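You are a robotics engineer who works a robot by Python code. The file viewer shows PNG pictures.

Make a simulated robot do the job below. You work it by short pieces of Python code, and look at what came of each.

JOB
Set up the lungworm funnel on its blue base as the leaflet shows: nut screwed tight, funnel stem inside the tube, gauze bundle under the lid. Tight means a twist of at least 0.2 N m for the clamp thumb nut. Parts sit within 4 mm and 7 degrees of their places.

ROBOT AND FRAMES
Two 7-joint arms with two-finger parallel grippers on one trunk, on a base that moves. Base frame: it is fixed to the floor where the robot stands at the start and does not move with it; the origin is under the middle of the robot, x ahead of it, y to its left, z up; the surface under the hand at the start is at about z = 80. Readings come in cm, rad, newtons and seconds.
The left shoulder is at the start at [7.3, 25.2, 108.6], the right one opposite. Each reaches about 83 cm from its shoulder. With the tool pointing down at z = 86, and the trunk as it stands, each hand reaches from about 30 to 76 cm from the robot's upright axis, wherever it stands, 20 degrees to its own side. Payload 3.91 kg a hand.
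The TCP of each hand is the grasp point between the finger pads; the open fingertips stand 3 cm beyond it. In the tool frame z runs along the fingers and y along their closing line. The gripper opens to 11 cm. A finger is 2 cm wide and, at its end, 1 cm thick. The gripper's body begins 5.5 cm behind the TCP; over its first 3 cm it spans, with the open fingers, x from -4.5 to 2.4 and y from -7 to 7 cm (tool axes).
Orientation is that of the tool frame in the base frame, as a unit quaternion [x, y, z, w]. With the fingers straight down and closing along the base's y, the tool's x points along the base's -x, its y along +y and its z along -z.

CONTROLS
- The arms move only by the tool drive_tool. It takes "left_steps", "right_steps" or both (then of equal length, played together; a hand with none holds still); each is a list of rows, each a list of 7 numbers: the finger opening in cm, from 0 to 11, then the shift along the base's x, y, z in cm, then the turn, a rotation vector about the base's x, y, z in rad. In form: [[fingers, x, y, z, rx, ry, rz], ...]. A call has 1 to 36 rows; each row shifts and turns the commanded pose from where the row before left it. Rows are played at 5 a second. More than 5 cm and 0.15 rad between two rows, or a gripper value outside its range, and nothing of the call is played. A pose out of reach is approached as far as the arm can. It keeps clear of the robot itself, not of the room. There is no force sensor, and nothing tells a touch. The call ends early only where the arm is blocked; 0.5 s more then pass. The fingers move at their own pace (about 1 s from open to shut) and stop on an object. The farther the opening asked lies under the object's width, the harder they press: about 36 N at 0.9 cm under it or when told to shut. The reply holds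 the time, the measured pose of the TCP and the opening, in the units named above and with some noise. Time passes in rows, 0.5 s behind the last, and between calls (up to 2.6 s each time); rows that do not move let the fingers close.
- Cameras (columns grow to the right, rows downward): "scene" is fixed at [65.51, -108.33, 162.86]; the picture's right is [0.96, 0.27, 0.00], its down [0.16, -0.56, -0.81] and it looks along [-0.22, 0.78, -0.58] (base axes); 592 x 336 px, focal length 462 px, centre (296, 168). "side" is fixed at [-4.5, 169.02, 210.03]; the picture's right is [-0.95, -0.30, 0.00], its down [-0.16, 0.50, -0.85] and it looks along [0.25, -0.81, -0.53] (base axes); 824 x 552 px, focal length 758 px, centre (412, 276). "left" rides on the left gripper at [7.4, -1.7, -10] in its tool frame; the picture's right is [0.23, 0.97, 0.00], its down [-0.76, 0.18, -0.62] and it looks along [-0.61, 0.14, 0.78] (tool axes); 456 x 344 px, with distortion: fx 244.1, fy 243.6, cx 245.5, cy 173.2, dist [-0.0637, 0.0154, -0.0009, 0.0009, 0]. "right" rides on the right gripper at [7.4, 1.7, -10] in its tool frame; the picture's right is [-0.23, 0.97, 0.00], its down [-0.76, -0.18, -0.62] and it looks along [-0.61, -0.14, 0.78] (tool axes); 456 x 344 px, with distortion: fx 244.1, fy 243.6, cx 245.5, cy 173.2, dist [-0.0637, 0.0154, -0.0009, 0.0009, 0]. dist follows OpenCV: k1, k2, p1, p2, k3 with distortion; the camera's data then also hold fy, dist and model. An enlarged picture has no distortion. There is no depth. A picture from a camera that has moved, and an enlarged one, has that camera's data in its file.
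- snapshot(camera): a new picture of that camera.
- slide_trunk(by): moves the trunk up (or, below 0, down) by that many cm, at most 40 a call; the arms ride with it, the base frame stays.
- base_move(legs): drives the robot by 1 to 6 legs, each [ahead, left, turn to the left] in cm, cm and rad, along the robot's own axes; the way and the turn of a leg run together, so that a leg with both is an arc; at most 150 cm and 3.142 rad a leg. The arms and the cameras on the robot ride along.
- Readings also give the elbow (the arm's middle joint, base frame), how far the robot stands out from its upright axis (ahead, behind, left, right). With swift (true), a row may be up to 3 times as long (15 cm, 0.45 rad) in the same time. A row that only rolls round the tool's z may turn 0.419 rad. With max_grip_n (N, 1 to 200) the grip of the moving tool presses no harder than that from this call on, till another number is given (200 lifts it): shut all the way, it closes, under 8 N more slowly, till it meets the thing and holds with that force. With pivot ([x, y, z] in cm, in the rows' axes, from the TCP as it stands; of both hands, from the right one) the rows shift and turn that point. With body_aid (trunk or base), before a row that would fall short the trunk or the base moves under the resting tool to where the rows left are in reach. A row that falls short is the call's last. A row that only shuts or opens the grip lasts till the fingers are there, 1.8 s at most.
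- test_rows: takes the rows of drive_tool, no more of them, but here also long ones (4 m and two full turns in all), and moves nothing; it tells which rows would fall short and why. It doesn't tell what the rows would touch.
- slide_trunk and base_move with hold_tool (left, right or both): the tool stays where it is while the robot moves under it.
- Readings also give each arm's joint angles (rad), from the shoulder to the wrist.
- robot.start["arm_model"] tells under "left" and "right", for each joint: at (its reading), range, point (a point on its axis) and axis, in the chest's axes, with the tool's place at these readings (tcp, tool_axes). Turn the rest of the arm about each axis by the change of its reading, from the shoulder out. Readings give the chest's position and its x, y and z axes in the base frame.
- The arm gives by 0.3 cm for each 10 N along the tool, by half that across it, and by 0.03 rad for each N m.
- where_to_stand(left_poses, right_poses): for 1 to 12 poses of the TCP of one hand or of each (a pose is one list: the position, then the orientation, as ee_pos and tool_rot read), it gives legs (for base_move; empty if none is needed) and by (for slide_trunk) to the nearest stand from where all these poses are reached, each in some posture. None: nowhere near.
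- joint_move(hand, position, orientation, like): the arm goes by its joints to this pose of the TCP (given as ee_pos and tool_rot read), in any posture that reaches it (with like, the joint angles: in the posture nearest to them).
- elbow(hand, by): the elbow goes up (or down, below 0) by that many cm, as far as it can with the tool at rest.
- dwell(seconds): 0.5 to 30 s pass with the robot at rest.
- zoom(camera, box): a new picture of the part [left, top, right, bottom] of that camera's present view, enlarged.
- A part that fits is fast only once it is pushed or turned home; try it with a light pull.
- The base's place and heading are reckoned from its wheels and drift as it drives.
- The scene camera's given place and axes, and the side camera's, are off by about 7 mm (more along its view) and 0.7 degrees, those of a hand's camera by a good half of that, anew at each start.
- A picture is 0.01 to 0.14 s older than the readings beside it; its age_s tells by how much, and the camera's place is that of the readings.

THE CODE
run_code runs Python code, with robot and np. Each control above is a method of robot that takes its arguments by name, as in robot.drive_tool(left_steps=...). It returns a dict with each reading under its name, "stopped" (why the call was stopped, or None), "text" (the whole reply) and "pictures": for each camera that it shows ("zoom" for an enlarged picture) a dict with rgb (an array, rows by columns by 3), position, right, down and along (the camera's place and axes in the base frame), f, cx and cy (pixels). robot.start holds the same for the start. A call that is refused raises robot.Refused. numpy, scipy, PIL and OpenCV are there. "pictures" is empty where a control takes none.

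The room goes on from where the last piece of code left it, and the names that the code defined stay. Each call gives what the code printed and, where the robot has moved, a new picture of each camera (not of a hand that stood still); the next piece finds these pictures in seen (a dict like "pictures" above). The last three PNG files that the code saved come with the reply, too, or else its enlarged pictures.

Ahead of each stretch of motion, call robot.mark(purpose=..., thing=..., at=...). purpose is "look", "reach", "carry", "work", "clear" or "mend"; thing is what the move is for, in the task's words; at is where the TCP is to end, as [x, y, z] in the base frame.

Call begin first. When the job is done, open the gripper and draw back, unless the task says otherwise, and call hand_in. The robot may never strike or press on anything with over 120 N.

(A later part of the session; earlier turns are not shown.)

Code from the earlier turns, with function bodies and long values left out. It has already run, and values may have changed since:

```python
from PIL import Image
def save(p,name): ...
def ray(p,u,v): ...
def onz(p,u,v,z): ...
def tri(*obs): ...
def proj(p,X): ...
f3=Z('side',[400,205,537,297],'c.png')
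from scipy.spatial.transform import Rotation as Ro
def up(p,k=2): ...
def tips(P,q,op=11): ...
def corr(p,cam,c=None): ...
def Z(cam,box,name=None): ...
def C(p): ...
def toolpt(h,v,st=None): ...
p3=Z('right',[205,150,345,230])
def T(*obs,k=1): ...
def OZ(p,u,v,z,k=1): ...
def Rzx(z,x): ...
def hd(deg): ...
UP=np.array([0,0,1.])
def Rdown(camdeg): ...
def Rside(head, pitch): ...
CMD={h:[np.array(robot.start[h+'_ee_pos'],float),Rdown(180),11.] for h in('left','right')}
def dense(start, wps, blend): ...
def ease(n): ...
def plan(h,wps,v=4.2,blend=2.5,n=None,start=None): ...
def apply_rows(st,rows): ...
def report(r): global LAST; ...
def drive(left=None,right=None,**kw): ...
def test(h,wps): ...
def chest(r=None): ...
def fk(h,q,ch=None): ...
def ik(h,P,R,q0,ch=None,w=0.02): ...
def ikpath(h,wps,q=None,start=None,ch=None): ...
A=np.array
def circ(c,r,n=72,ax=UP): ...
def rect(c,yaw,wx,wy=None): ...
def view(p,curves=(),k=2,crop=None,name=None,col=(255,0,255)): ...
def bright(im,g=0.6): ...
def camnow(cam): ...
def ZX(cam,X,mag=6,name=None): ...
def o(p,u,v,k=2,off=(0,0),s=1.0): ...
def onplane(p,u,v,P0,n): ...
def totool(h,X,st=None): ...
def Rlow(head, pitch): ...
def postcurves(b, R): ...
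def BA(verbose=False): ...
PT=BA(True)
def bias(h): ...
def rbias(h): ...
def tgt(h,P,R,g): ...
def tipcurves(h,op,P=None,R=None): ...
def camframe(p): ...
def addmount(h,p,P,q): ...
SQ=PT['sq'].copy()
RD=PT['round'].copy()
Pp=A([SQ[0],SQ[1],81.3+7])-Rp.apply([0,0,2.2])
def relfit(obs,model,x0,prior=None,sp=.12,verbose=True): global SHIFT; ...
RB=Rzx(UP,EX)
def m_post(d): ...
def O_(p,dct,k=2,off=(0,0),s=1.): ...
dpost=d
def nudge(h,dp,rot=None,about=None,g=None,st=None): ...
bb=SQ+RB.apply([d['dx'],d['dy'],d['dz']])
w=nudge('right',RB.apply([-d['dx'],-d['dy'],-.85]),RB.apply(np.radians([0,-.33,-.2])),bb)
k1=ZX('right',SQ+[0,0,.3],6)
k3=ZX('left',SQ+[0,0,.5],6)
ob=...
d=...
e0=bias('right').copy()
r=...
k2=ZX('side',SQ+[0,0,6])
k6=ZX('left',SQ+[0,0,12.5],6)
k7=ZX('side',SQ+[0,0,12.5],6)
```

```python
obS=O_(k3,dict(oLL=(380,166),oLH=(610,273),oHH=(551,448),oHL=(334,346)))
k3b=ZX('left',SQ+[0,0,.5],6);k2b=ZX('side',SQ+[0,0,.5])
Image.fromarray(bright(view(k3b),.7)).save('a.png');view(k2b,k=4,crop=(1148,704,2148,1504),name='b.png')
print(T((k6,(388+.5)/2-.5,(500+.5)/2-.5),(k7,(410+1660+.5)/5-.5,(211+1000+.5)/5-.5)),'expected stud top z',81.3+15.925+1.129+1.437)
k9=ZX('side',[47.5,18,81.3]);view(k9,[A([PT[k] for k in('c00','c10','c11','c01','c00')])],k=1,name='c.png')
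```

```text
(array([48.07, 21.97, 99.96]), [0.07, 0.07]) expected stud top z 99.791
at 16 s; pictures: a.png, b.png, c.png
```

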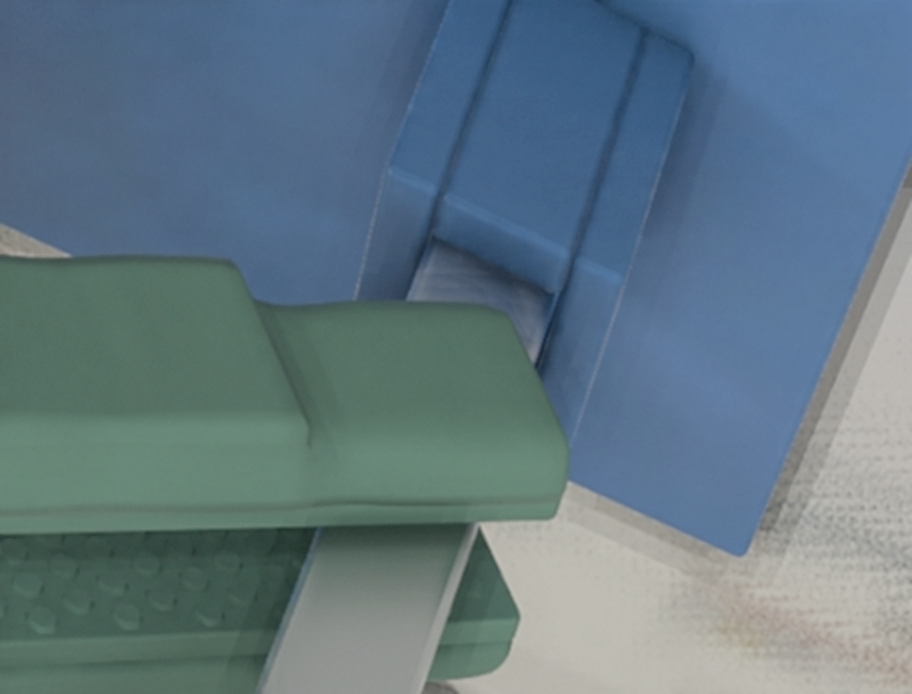

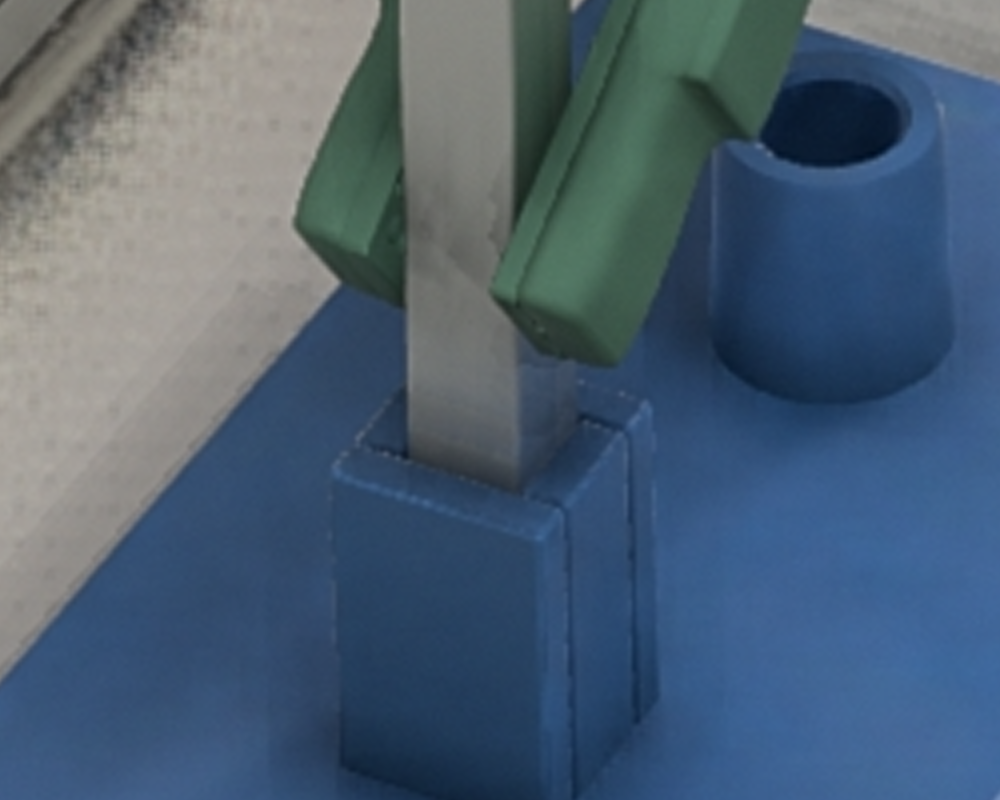

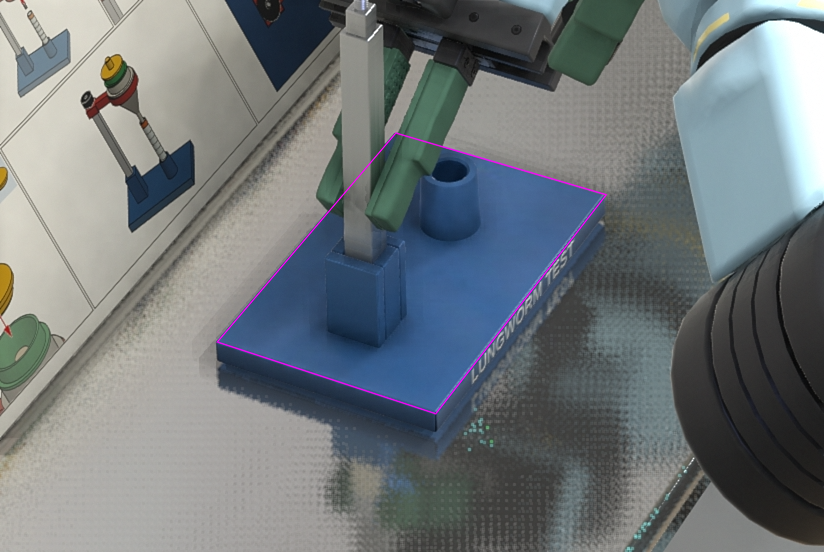

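```python
def m_post2(d):
    M=m_post(d)
    for k in('oHH','oLH','oLL'): M['f'+k[1:]]=M[k]-[0,0,d['h']]
    return M
ob=O_(k2b,dict(oHH=(331,470),oLH=(545,537),oLL=(653,404),fHH=(341,764),fLL=(659,700)),4,(1148,704),.6)
ob+=O_(k3b,dict(oLL=(389,169),oLH=(622,279),fLH=(697,54)))
ob+=O_(k6,dict(sLL=(402,197),sLH=(562,251),sHH=(537,331),tLL=(386,318),tLH=(501,357),tHL=(374,374),tHH=(486,411),stud=(388,500)),s=1.5)
ob+=O_(k7,dict(sHH=(309,481),sLH=(449,519),sLL=(523,436),tHH=(336,362),tLH=(437,391),tLL=(489,333),stud=(410,211)),5,(1660,1000),.6)
d=relfit(ob,m_post2,dict(dpost,ry=0,dx=0,dy=0,dz=-4.2,h=4.2),prior=dict(dx=.03,dy=.03,L=.01,tw=.01,tl=.01,sl=.01,w=.01,i=.01),verbose=False)
```

```text
{'o': (2.577, 0.015), 'i': (1.427, 0.01), 'dx': (-0.003, 0.03), 'dy': (-0.003, 0.029), 'dz': (-4.123, 0.026), 'yaw': (0.688, 0.658), 'rx': (0.545, 0.111), 'ry': (-0.236, 0.12), 'w': (1.349, 0.009), 'L': (15.925, 0.01), 'tw': (0.96, 0.009), 'tl': (1.131, 0.009), 'sl': (1.436, 0.009), 'h': (4.137, 0.025)}
at 16 s; pictures: none, as the robot has not moved
```

```python
TB=PT['tube'].copy()
t1=ZX('scene',TB-[0,0,5]);t2=f3
cur=[circ(TB,.8),circ(TB-[0,0,6.9],.8),circ(TB-[0,0,6.9],1.2),circ([TB[0],TB[1],80.3],1.2)]
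view(t1,cur,k=3,crop=(600,0,1200,1008),name='a.png');view(t2,cur,k=4,crop=(800,750,1200,1600),name='b.png');view(p3,cur,k=2,name='c.png')
Rt=Rlow(40,45);GT=A([TB[0],TB[1],88.0])-Rt.apply([0,0,2.0])
P0,R0,_=CMD['right']
wR=[(P0+[0,0,.3]-R0.apply([0,0,5]),R0,4.),(A([46,-5,99]),Rlow(70,40),4.),(A([49,-36,99]),Rlow(45,45),4.),(GT+[-.5,-.5,6],Rt,4.)]
ikpath('right',wR+[(GT,Rt,4)])
```

```text
right [47.1 16.2 92.7] err 0.0 q [ 1.92  0.22 -1.51  1.76  1.22 -0.67  0.2 ] elb [ 40. -30. 103.] wr [ 44.   1. 104.]
right [46 -5 99] err 0.0 q [ 2.04  0.84 -1.41  2.21  1.45 -0.83  0.2 ] elb [ 32. -48. 107.] wr [ 41. -19. 111.]
right [ 49 -36  99] err 0.0 q [ 2.01  1.53 -1.35  2.06  1.85 -0.92 -0.32] elb [ 12. -58. 109.] wr [ 39. -46. 112.]
right [ 50.  -44.2  95.4] err 0.0 q [ 1.96  1.6  -1.42  1.89  1.96 -0.87 -0.56] elb [  9. -59. 109.] wr [ 40. -53. 109.]
right [ 50.5 -43.7  89.4] err 0.0 q [ 1.87  1.57 -1.51  1.87  1.95 -0.71 -0.63] elb [ 10. -58. 108.] wr [ 40. -52. 103.]
at 16 s; pictures: a.png, b.png, c.png
```

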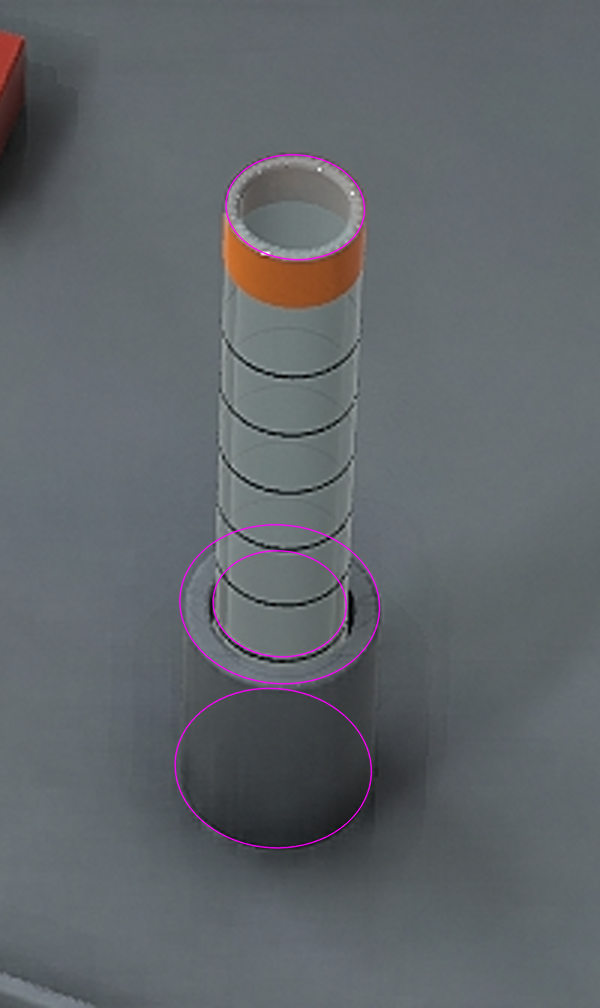

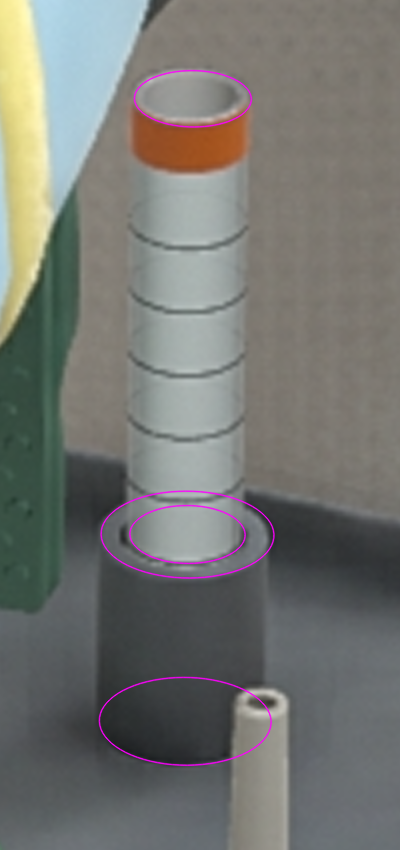

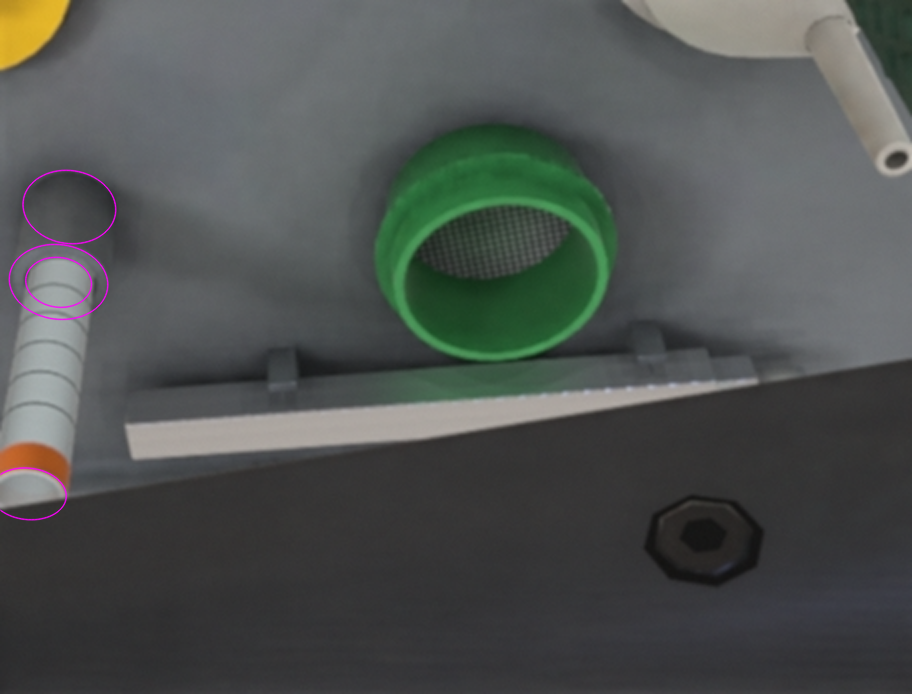

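```python
GT=A([51.6,-42.8,88.0])-Rt.apply([0,0,2.0])
wR=[(P0-R0.apply([0,0,6]),R0,4.),(A([46,-5,98]),Rlow(70,40),4.),(A([48.5,-36,98.5]),Rlow(45,45),4.),(GT+[-.3,-.5,6],Rt,4.),(GT,Rt,4.)]
rows=plan('right',wR,start=[P0,R0,4.],v=4.6)
t=robot.test_rows(right_steps=rows)['text'];print(len(rows),t)
if t.startswith('every row'):
    robot.mark(purpose='clear',thing='post',at=(P0-R0.apply([0,0,6])).round(1).tolist())
    r=drive(right=[[4.,0,0,0,0,0,0]])
    robot.mark(purpose='reach',thing='tube',at=GT.round(1).tolist())
    r=drive(right=rows)
    t3=ZX('right',[51.6,-42.8,85],2);view(t3,[circ([51.6,-42.8,z],.8) for z in(83.3,88,90.2)],name='a.png')
    t4=ZX('scene',[51.6,-42.8,86]);view(t4,tipcurves('right',4),name='b.png')
```

```text
19 every row is in reach
left [ 35.03  28.97 106.94] err [ 0.03 -0.03 -0.06] [-0.     0.004  0.001] open 2.59 q [2.435, 1.271, -1.211, 2.512, -1.37, 1.785, -1.806] elb [18.7, 55.91, 113.75]
right [47.75 20.21 89.7 ] err [-0.08 -0.03  0.19] [0.001 0.002 0.003] open 4.05 q [1.871, 0.098, -1.546, 1.597, 1.196, -0.625, 0.166] elb [39.8, -25.55, 100.89]
t 16.6 stopped None chest [5.71, 0.0, 109.65]
left [ 35.04  28.96 106.94] err [ 0.04 -0.04 -0.06] [-0.     0.004  0.001] open 2.59 q [2.44, 1.267, -1.208, 2.508, -1.365, 1.789, -1.806] elb [19.04, 56.13, 113.68]
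right [ 50.64 -43.73  89.32] err [ 0.12 -0.02 -0.09] [-0.001  0.001  0.002] open 4.05 q [1.747, 1.566, -1.382, 1.864, 1.95, -0.709, -0.625] elb [10.28, -58.34, 107.92]
t 20.7 stopped None chest [5.57, 0.04, 109.54]
at 21 s; pictures: scene, right, side, a.png, b.png
```

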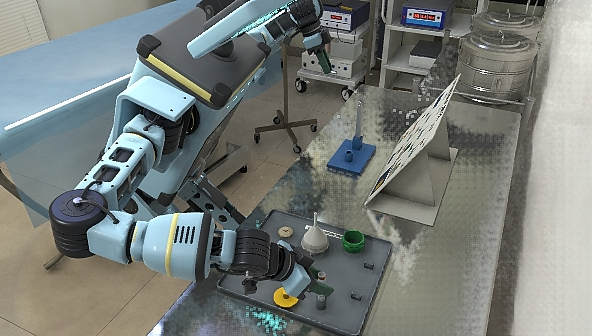

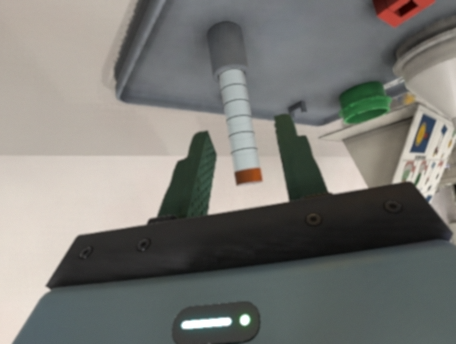

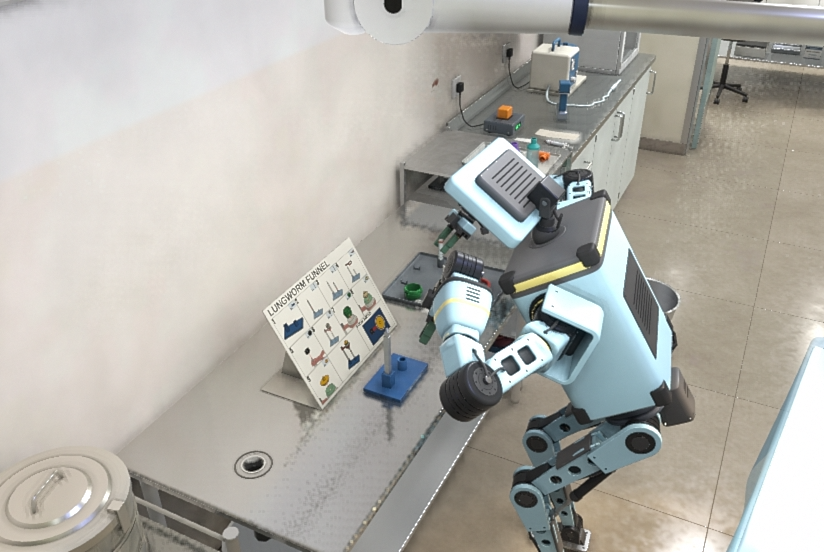

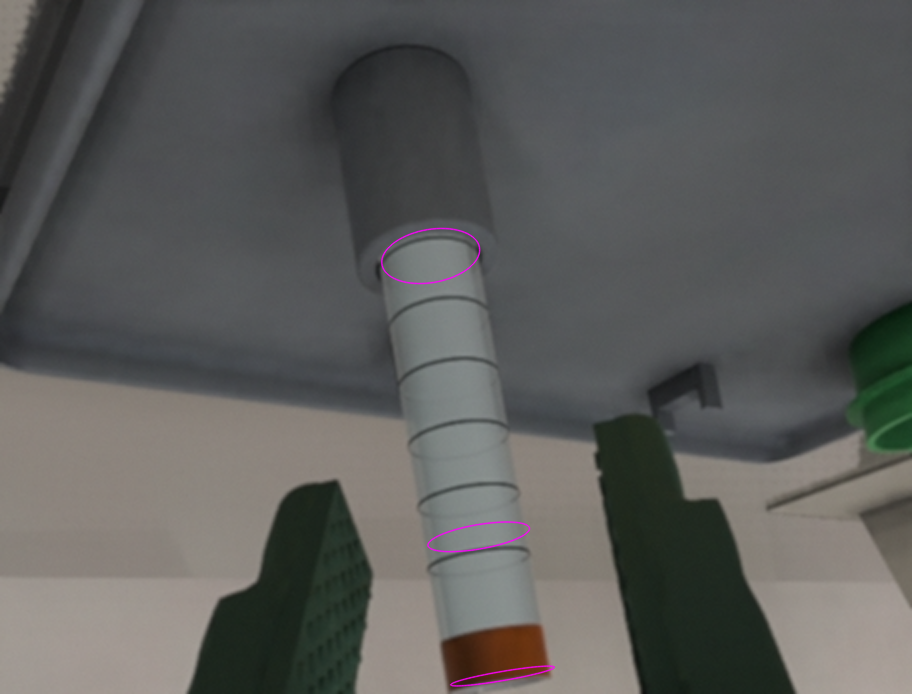

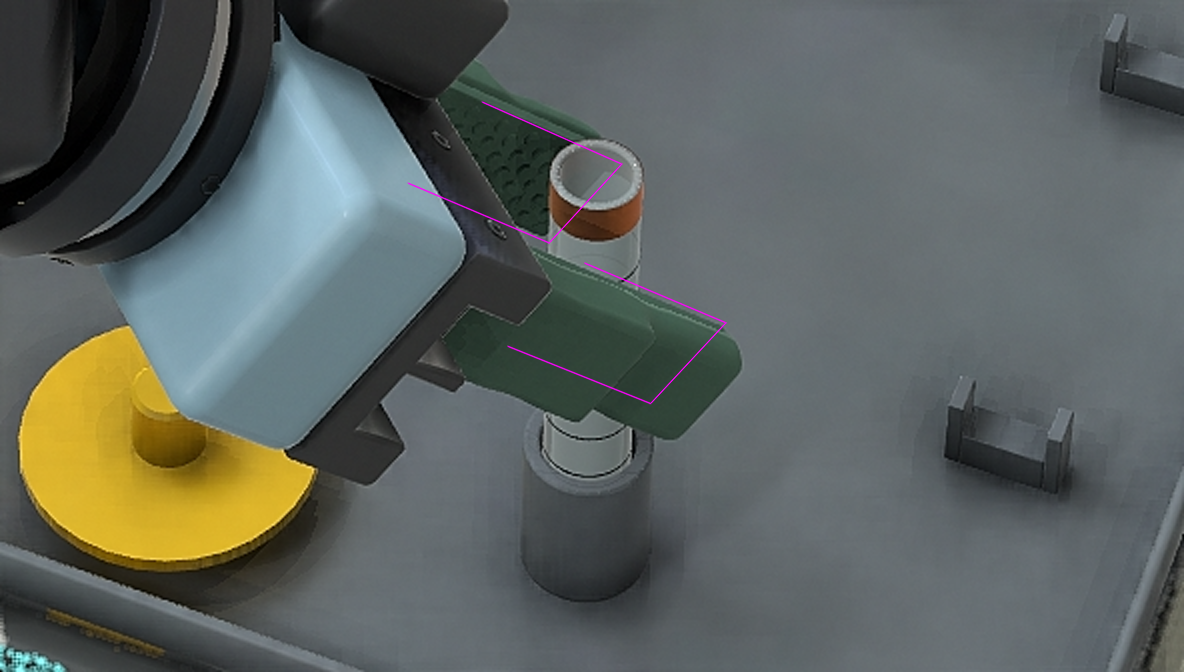

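```python
robot.mark(purpose='reach',thing='tube',at=GT.round(1).tolist())
r=drive(right=[[0,0,0,0,0,0,0]],max_grip_n=20)
if 1.2<r['right_opening']<1.7:
    Rtp=Rlow(70,45);PTu=A([RD[0],RD[1],84.32+1.0+7.7])-Rtp.apply([0,0,2.0])
    P0,R0,_=CMD['right']
    wR=[(P0+[0,0,7],R0,0),(A([50,-25,97.5]),Rlow(52,45),0),(PTu+[0,-3,2.5],Rtp,0),(PTu,Rtp,0)]
    rows=plan('right',wR,v=4.3)
    t=robot.test_rows(right_steps=rows)['text'];print(len(rows),t,A(rows)[:4].round(2))
    if t.startswith('every row'):
        robot.mark(purpose='carry',thing='tube',at=PTu.round(1).tolist())
        r=drive(right=rows)
        X=RD+[0,0,.6]
        k1=ZX('right',X,4);k2=ZX('side',X);k3=ZX('left',X,6)
        Image.fromarray(bright(view(k1),.7)).save('a.png');view(k2,k=4,crop=(1148,704,2148,1504),name='b.png');Image.fromarray(bright(view(k3),.7)).save('c.png')
```

```text
left [ 35.03  28.96 106.94] err [ 0.03 -0.04 -0.06] [-0.     0.004  0.001] open 2.59 q [2.44, 1.269, -1.208, 2.508, -1.365, 1.789, -1.806] elb [19.04, 56.13, 113.68]
right [ 50.62 -43.74  89.33] err [ 0.1  -0.03 -0.08] [-0.003  0.     0.001] open 1.54 q [1.747, 1.567, -1.382, 1.864, 1.95, -0.709, -0.623] elb [10.28, -58.34, 107.92]
t 22.3 stopped None chest [5.55, 0.05, 109.54]
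19 every row is in reach [[ 0.   -0.   -0.    1.01 -0.   -0.    0.  ]
 [ 0.    0.   -0.    2.02  0.    0.   -0.  ]
 [ 0.   -0.01  0.23  2.81 -0.   -0.    0.  ]
 [ 0.   -0.08  2.86  1.34  0.   -0.    0.03]]
left [ 35.03  28.97 106.95] err [ 0.03 -0.03 -0.05] [-0.     0.004  0.001] open 2.59 q [2.443, 1.267, -1.206, 2.506, -1.363, 1.791, -1.806] elb [19.04, 56.13, 113.68]
right [46.48 13.06 94.33] err [ 0.06  0.3  -0.1 ] [ 0.002  0.    -0.002] open 1.53 q [1.95, 0.237, -1.428, 1.868, 1.126, -0.993, 0.468] elb [39.91, -30.02, 103.52]
t 26.5 stopped None chest [5.61, -0.03, 109.39]
at 27 s; pictures: scene, right, side, a.png, b.png, c.png
```

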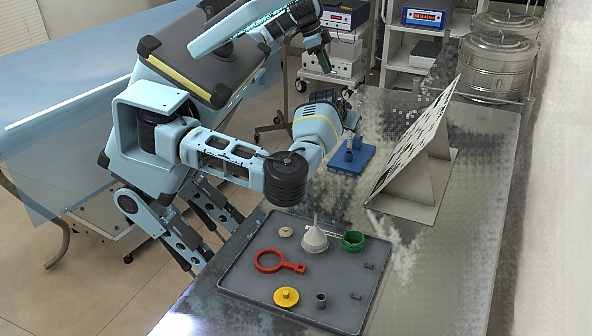

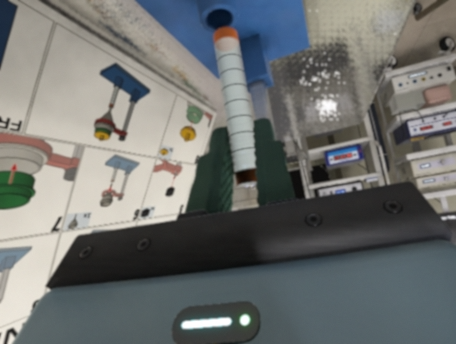

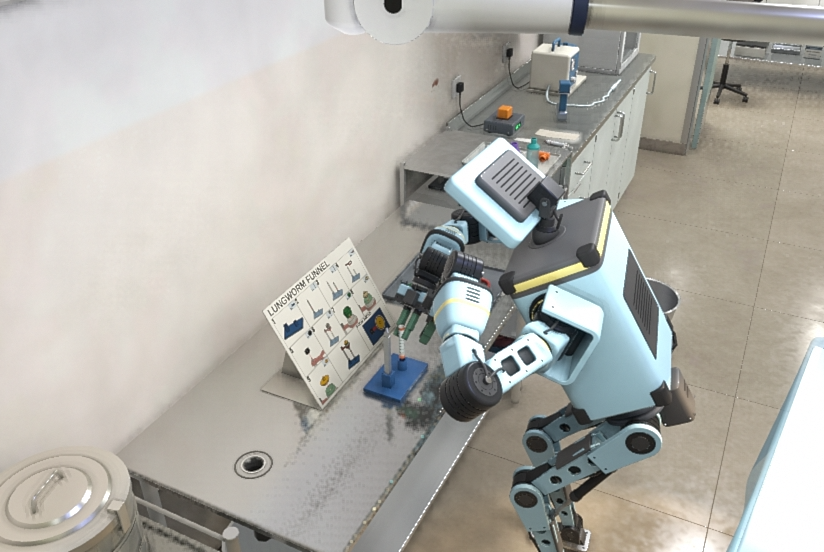

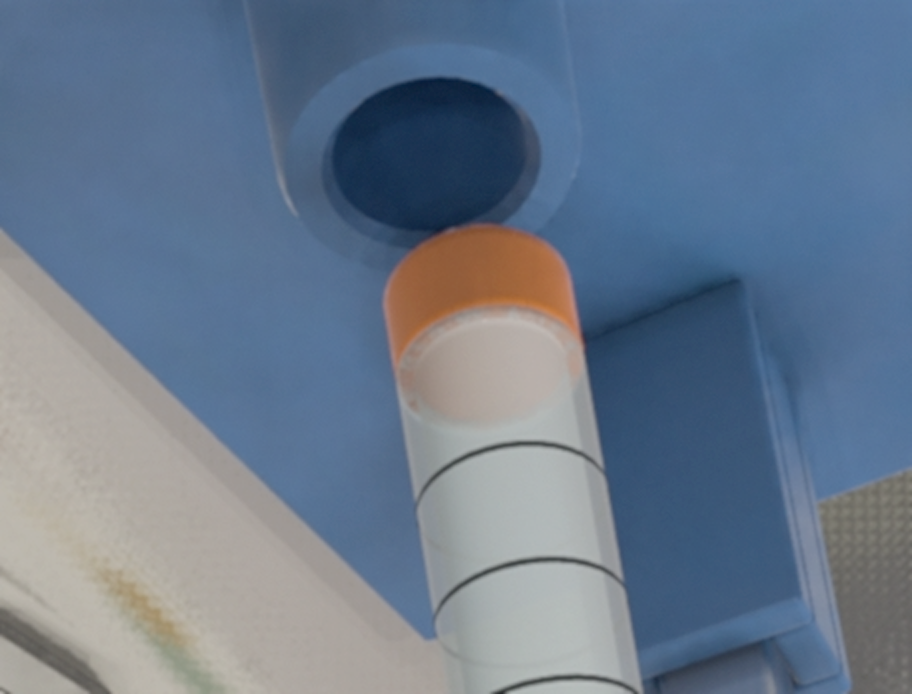

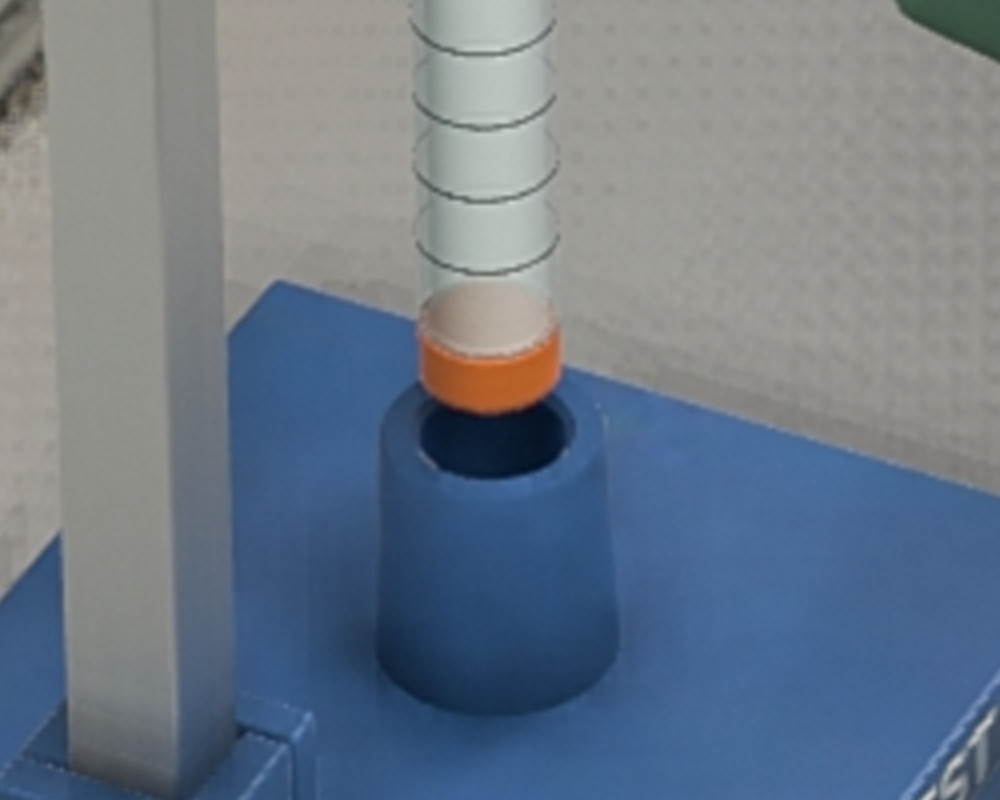

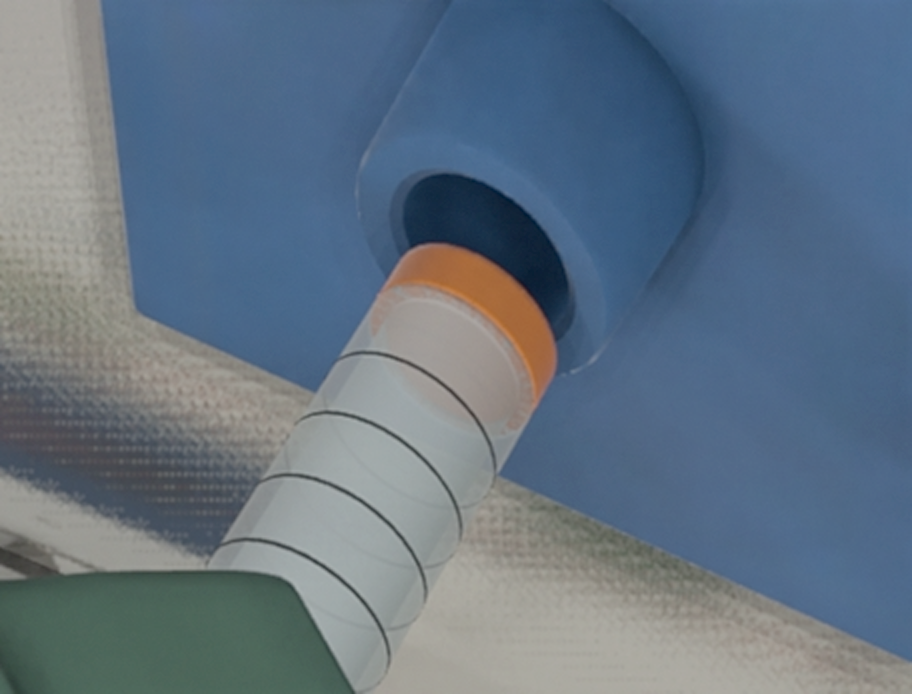

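```python
def OC(p,dct,k=2,off=(0,0),s=1.): return [(o(p,*uv,k,off,s),key) for key,l in dct.items() for uv in l]
def m_tube(d):
    ax=A([d['tx'],d['ty'],1.]);ax/=np.linalg.norm(ax);b=RD+[d['dx'],d['dy'],d['dz']]
    M={'ch':circ(RD,d['rc']),'out':circ(RD,d['ro']),'bot':circ(b,d['rb'],ax=ax)}
    for i in range(1,6):M['r%d'%i]=circ(b+ax*(d['h1']+(i-1)*d['dh']),d['rt'],ax=ax)
    return M
ob=OC(k1,dict(ch=[(322,165),(345,111),(400,81),(450,78),(500,93),(540,150),(528,195),(345,217),(385,242)],out=[(440,43),(285,160),(581,140),(350,72),(535,71)],
 bot=[(384,300),(400,263),(440,233),(480,224),(530,234),(565,262)],r1=[(417,505),(460,455),(525,441),(580,452),(605,473)],r2=[(434,620),(480,572),(550,558),(600,567),(625,586)]),s=1.2)
ob+=OC(k2,dict(ch=[(414,432),(425,462),(495,479),(560,464),(578,430)],out=[(383,430),(607,425)],bot=[(420,375),(440,403),(490,416),(540,404),(562,372)],r1=[(416,240),(485,273),(559,238)],r4=[(413,22),(483,54),(555,20)]),4,(1148,704),.6)
ob+=OC(k3,dict(ch=[(390,210),(405,181),(440,172),(490,183),(540,225),(570,275),(574,315),(562,338)],out=[(358,190),(375,158),(430,145),(600,290),(605,340),(575,372)],
 bot=[(400,260),(420,245),(450,244),(490,259),(530,297),(553,340)],r1=[(340,358),(370,351),(420,368),(470,412),(496,465)],r4=[(218,547),(250,538),(310,555),(365,605),(389,660)]))
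d=relfit(ob,m_tube,dict(dx=0,dy=0,dz=1,tx=0,ty=0,rc=.92,ro=1.25,rb=.79,rt=.8,h1=1.9,dh=1.0))
```

```text
{'dx': (-0.074, 0.011), 'dy': (0.282, 0.011), 'dz': (1.053, 0.017), 'tx': (0.004, 0.004), 'ty': (-0.01, 0.004), 'rc': (0.929, 0.006), 'ro': (1.24, 0.007), 'rb': (0.802, 0.011), 'rt': (0.813, 0.008), 'h1': (1.921, 0.021), 'dh': (0.999, 0.007)}
cam shifts {'left': [0.18, 0.14, -0.1], 'right': [0.15, 0.15, 0.15], 'side': [0.02, 0.0, 0.05]}
[('ri', 'ch', [0.0]), ('ri', 'ch', [-1.8]), ('ri', 'ch', [-0.9]), ('ri', 'ch', [0.6]), ('ri', 'ch', [1.0]), ('ri', 'ch', [0.6]), ('ri', 'ch', [0.5]), ('ri', 'ch', [1.7]), ('ri', 'ch', [0.9]), ('ri', 'out', [-0.3]), ('ri', 'out', [0.2]), ('ri', 'out', [-1.9]), ('ri', 'out', [1.4]), ('ri', 'out', [0.2]), ('ri', 'bot', [0.2]), ('ri', 'bot', [0.8]), ('ri', 'bot', [-0.1]), ('ri', 'bot', [0.0]), ('ri', 'bot', [1.4]), ('ri', 'bot', [0.7]), ('ri', 'r1', [0.3]), ('ri', 'r1', [-1.0]), ('ri', 'r1', [-0.0]), ('ri', 'r1', [0.5]), ('ri', 'r1', [0.0]), ('ri', 'r2', [0.0]), ('ri', 'r2', [-0.4]), ('ri', 'r2', [0.3]), ('ri', 'r2', [0.5]), ('ri', 'r2', [-0.0]), ('si', 'ch', [0.5]), ('si', 'ch', [-0.7]), ('si', 'ch', [0.4]), ('si', 'ch', [-0.8]), ('si', 'ch', [-0.2]), ('si', 'out', [-0.4]), ('si', 'out', [-0.6]), ('si', 'bot', [-0.1]), ('si', 'bot', [-0.3]), ('si', 'bot', [-0.4]), ('si', 'bot', [-0.4]), ('si', 'bot', [0.3]), ('si', 'r1', [-0.2]), ('si', 'r1', [0.8]), ('si', 'r1', [0.4]), ('si', 'r4', [0.3]), ('si', 'r4', [0.8]), ('si', 'r4', [0.4]), ('le', 'ch', [-0.5]), ('le', 'ch', [-0.3]), ('le', 'ch', [0.5]), ('le', 'ch', [-1.1]), ('le', 'ch', [-0.1]), ('le', 'ch', [0.1]), ('le', 'ch', [0.3]), ('le', 'ch', [0.0]), ('le', 'out', [-0.8]), ('le', 'out', [0.6]), ('le', 'out', [2.9]), ('le', 'out', [1.1]), ('le', 'out', [-1.4]), ('le', 'out', [-0.6]), ('le',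 'bot', [-0.5]), ('le', 'bot', [-0.5]), ('le', 'bot', [-0.5]), ('le', 'bot', [-1.0]), ('le', 'bot', [0.3]), ('le', 'bot', [0.7]), ('le', 'r1', [-0.2]), ('le', 'r1', [-0.6]), ('le', 'r1', [-0.3]), ('le', 'r1', [0.3]), ('le', 'r1', [-0.6]), ('le', 'r4', [0.4]), ('le', 'r4', [-0.2]), ('le', 'r4', [-1.3]), ('le', 'r4', [0.2]), ('le', 'r4', [-0.6])]
at 27 s; pictures: none, as the robot has not moved
```

```python
b=RD+[d['dx'],d['dy'],d['dz']];rot=[d['ty']*.8,-d['tx']*.8,0]
ws=[nudge('right',[-d['dx'],-d['dy'],-z],rot,b) for z in(.5,4.15)]
rows=plan('right',ws[:1],n=2);rows+=plan('right',ws[1:],n=7,start=apply_rows(CMD['right'],rows))
robot.mark(purpose='work',thing='tube',at=ws[-1][0].round(1).tolist())
r=drive(right=rows)
k2=ZX('side',RD+[0,0,3]);k3=ZX('left',RD+[0,0,2],3)
cur=[circ([RD[0],RD[1],81.4+z],.8) for z in(3.92,4.92,5.92,9.9)]
view(k2,cur,k=3,crop=(900,400,1600,1200),name='a.png');Image.fromarray(bright(view(k3,cur),.7)).save('b.png')
```

```text
left [ 34.99  29.   106.95] err [-0.01  0.   -0.05] [-0.     0.004  0.001] open 2.59 q [2.438, 1.269, -1.21, 2.51, -1.368, 1.787, -1.806] elb [19.06, 56.0, 113.41]
right [46.49 12.64 90.31] err [0.03 0.09 0.01] [0.012 0.002 0.001] open 1.53 q [1.883, 0.255, -1.482, 1.862, 1.051, -0.932, 0.461] elb [39.7, -30.55, 101.66]
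t 28.5 stopped None chest [5.56, -0.06, 109.51]
at 29 s; pictures: scene, right, side, a.png, b.png
```

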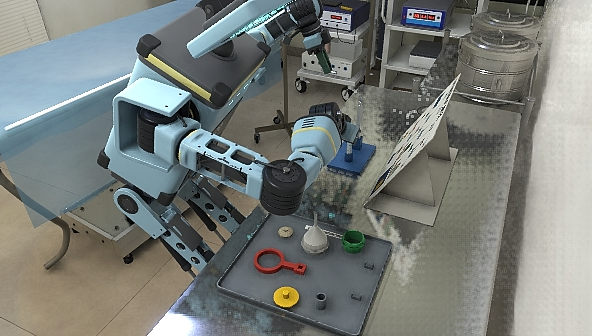

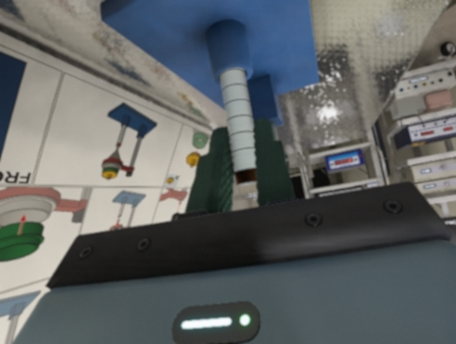

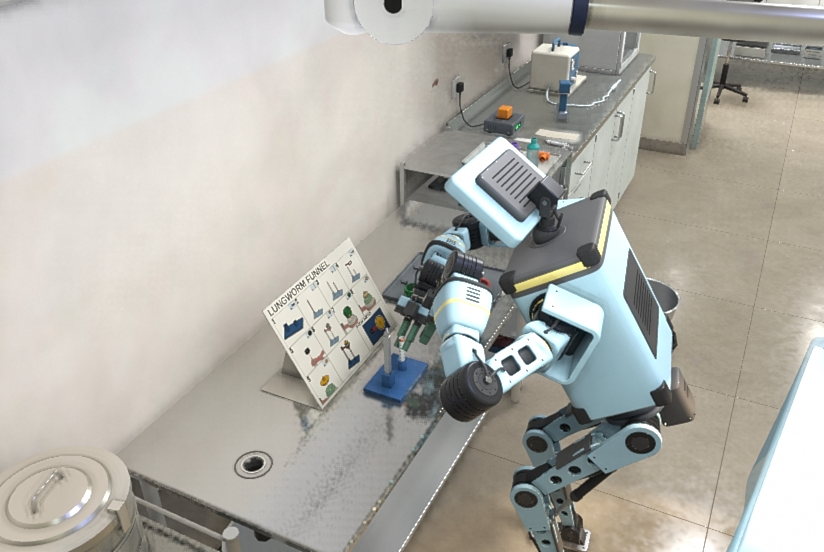

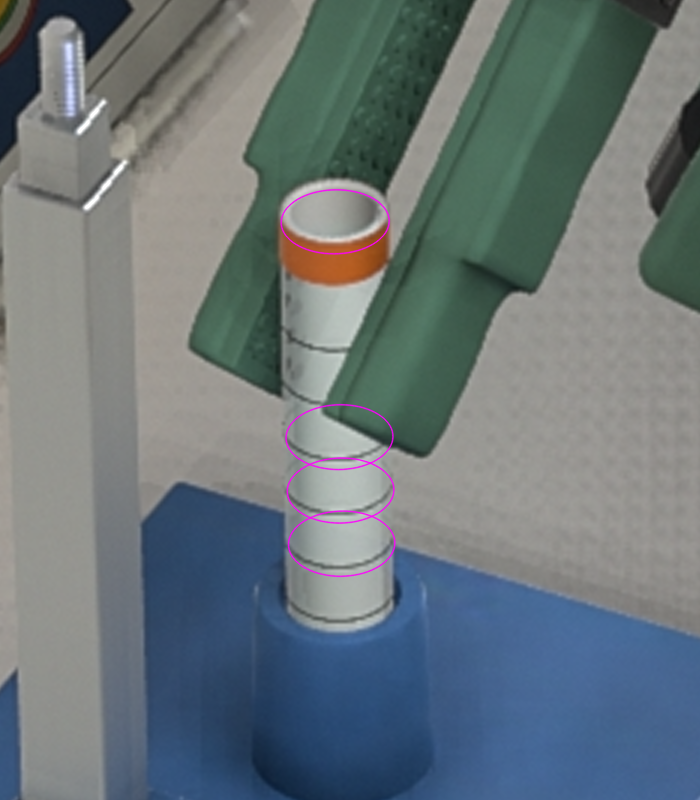

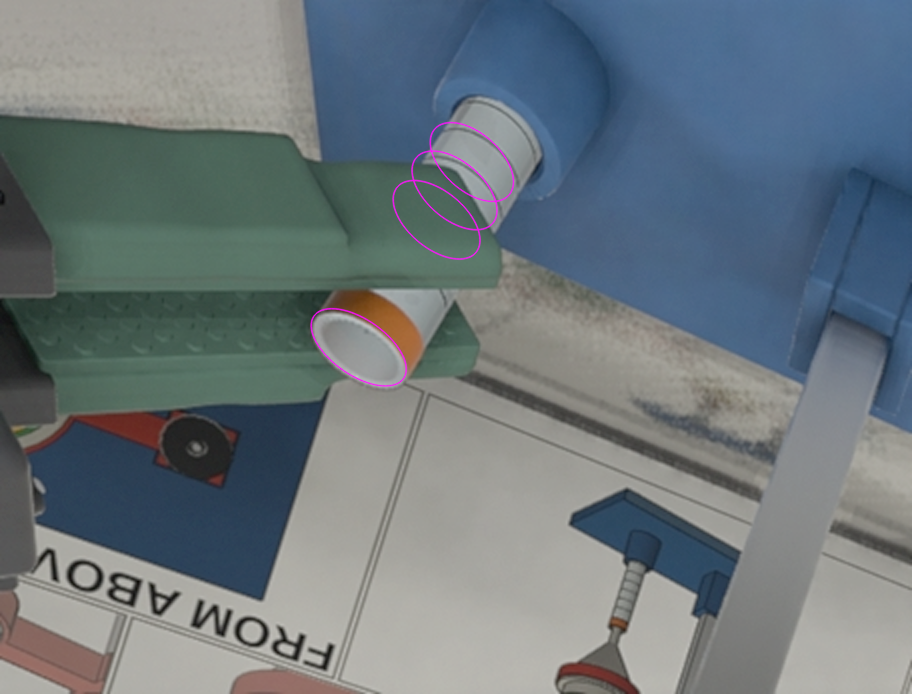

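```python
HOLE=sum(PT[k] for k in('rb_xhi_ylo','rb_xhi_yhi','rb_xlo_ylo','rb_xlo_yhi'))/4;print(HOLE)
RY=-3.6;pr=72;Rr=Rlow(RY,pr)
# the fingertip's centre: footprint centred on the free part of the bar
tipc=A([HOLE[0],HOLE[1],80.82])-hd(RY)*2.68
GR=tipc-Rr.apply([0,0,3]);print(GR)
P0,R0,_=CMD['right']
wR=[(P0-R0.apply([0,0,6]),R0,3.4),(A([43,-12,98.5]),Rlow(40,56),3.4),(GR+[0,2,13],Rlow(3,70),3.4),(GR+[0,0,3.5],Rr,3.4)]
ikpath('right',wR+[(GR,Rr,3.4)])
rows=plan('right',wR,start=[P0,R0,3.4],v=4.5)
t=robot.test_rows(right_steps=rows)['text'];print(len(rows),t)
if t.startswith('every row'):
    robot.mark(purpose='clear',thing='tube',at=wR[0][0].round(1).tolist())
    r=drive(right=[[3.4,0,0,0,0,0,0]])
    robot.mark(purpose='reach',thing='ring clamp',at=GR.round(1).tolist())
    r=drive(right=rows)
    def clampcurves(H,R):   # H: centre of the hole's top; R: x from ring to hole, z up
        f=lambda X:H+R.apply(X)
        return [f(rect([0,0,0],0,2.43)),f(rect([0,0,0],0,1.03)),f(rect([0,0,-1.15],0,2.43)),f(rect([-2.78,0,0],0,3.14,1.4)),f(circ([-8,0,0],3.72)),f(circ([-8,0,0],2.95))]
    RC0=Rzx(UP,hd(RY))
    t3=ZX('right',HOLE-hd(RY)*5,2);view(t3,clampcurves(HOLE,RC0),name='a.png')
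    t4=ZX('scene',HOLE-hd(RY)*3+[0,0,2]);view(t4,tipcurves('right',3.4)+clampcurves(HOLE,RC0),name='b.png')
    t5=ZX('side',[47.5,18,91],4);view(t5,k=2,crop=(500,250,1200,900),name='c.png')
```

```text
[ 44.54521343 -34.1719739   81.43829433]
[ 40.94528013 -33.9454853   83.67316955]
right [45.   8.6 94.6] err 0.0 q [ 1.95  0.37 -1.43  2.01  1.14 -1.    0.48] elb [ 39. -34. 104.] wr [ 40.  -4. 108.]
right [ 43.  -12.   98.5] err 0.0 q [ 2.08  0.87 -1.32  2.4   1.29 -1.34  0.85] elb [ 31. -49. 109.] wr [ 35. -19. 114.]
right [ 40.9 -31.9  96.7] err 0.0 q [ 2.09  1.36 -1.32  2.41  1.45 -1.54  0.99] elb [ 17. -57. 109.] wr [ 34. -32. 115.]
right [ 40.9 -33.9  87.2] err 0.0 q [ 1.9   1.4  -1.48  2.39  1.19 -1.37  1.09] elb [ 16. -58. 107.] wr [ 35. -34. 105.]
right [ 40.9 -33.9  83.7] err 0.0 q [ 1.83  1.39 -1.53  2.37  1.09 -1.3   1.11] elb [ 16. -57. 106.] wr [ 35. -34. 102.]
17 every row is in reach
left [ 35.02  28.96 106.94] err [ 0.02 -0.04 -0.06] [-0.     0.004  0.001] open 2.59 q [2.438, 1.269, -1.21, 2.51, -1.367, 1.789, -1.806] elb [19.06, 56.0, 113.41]
right [46.51 12.47 90.14] err [ 0.05 -0.08 -0.16] [ 0.003 -0.001 -0.003] open 3.41 q [1.883, 0.258, -1.485, 1.864, 1.047, -0.935, 0.459] elb [39.58, -30.99, 101.46]
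t 29.4 stopped None chest [5.59, -0.1, 109.5]
left [ 35.03  28.97 106.95] err [ 0.03 -0.03 -0.05] [-0.     0.004  0.001] open 2.59 q [2.431, 1.271, -1.215, 2.513, -1.375, 1.784, -1.806] elb [18.94, 56.38, 113.86]
right [ 40.97 -33.83  86.76] err [ 0.02  0.12 -0.41] [-0.004 -0.001 -0.001] open 3.41 q [1.85, 1.395, -1.447, 2.384, 1.168, -1.365, 1.091] elb [15.97, -57.39, 106.75]
t 33.3 stopped None chest [5.52, -0.11, 109.82]
at 33 s; pictures: scene, right, side, a.png, b.png, c.png
```

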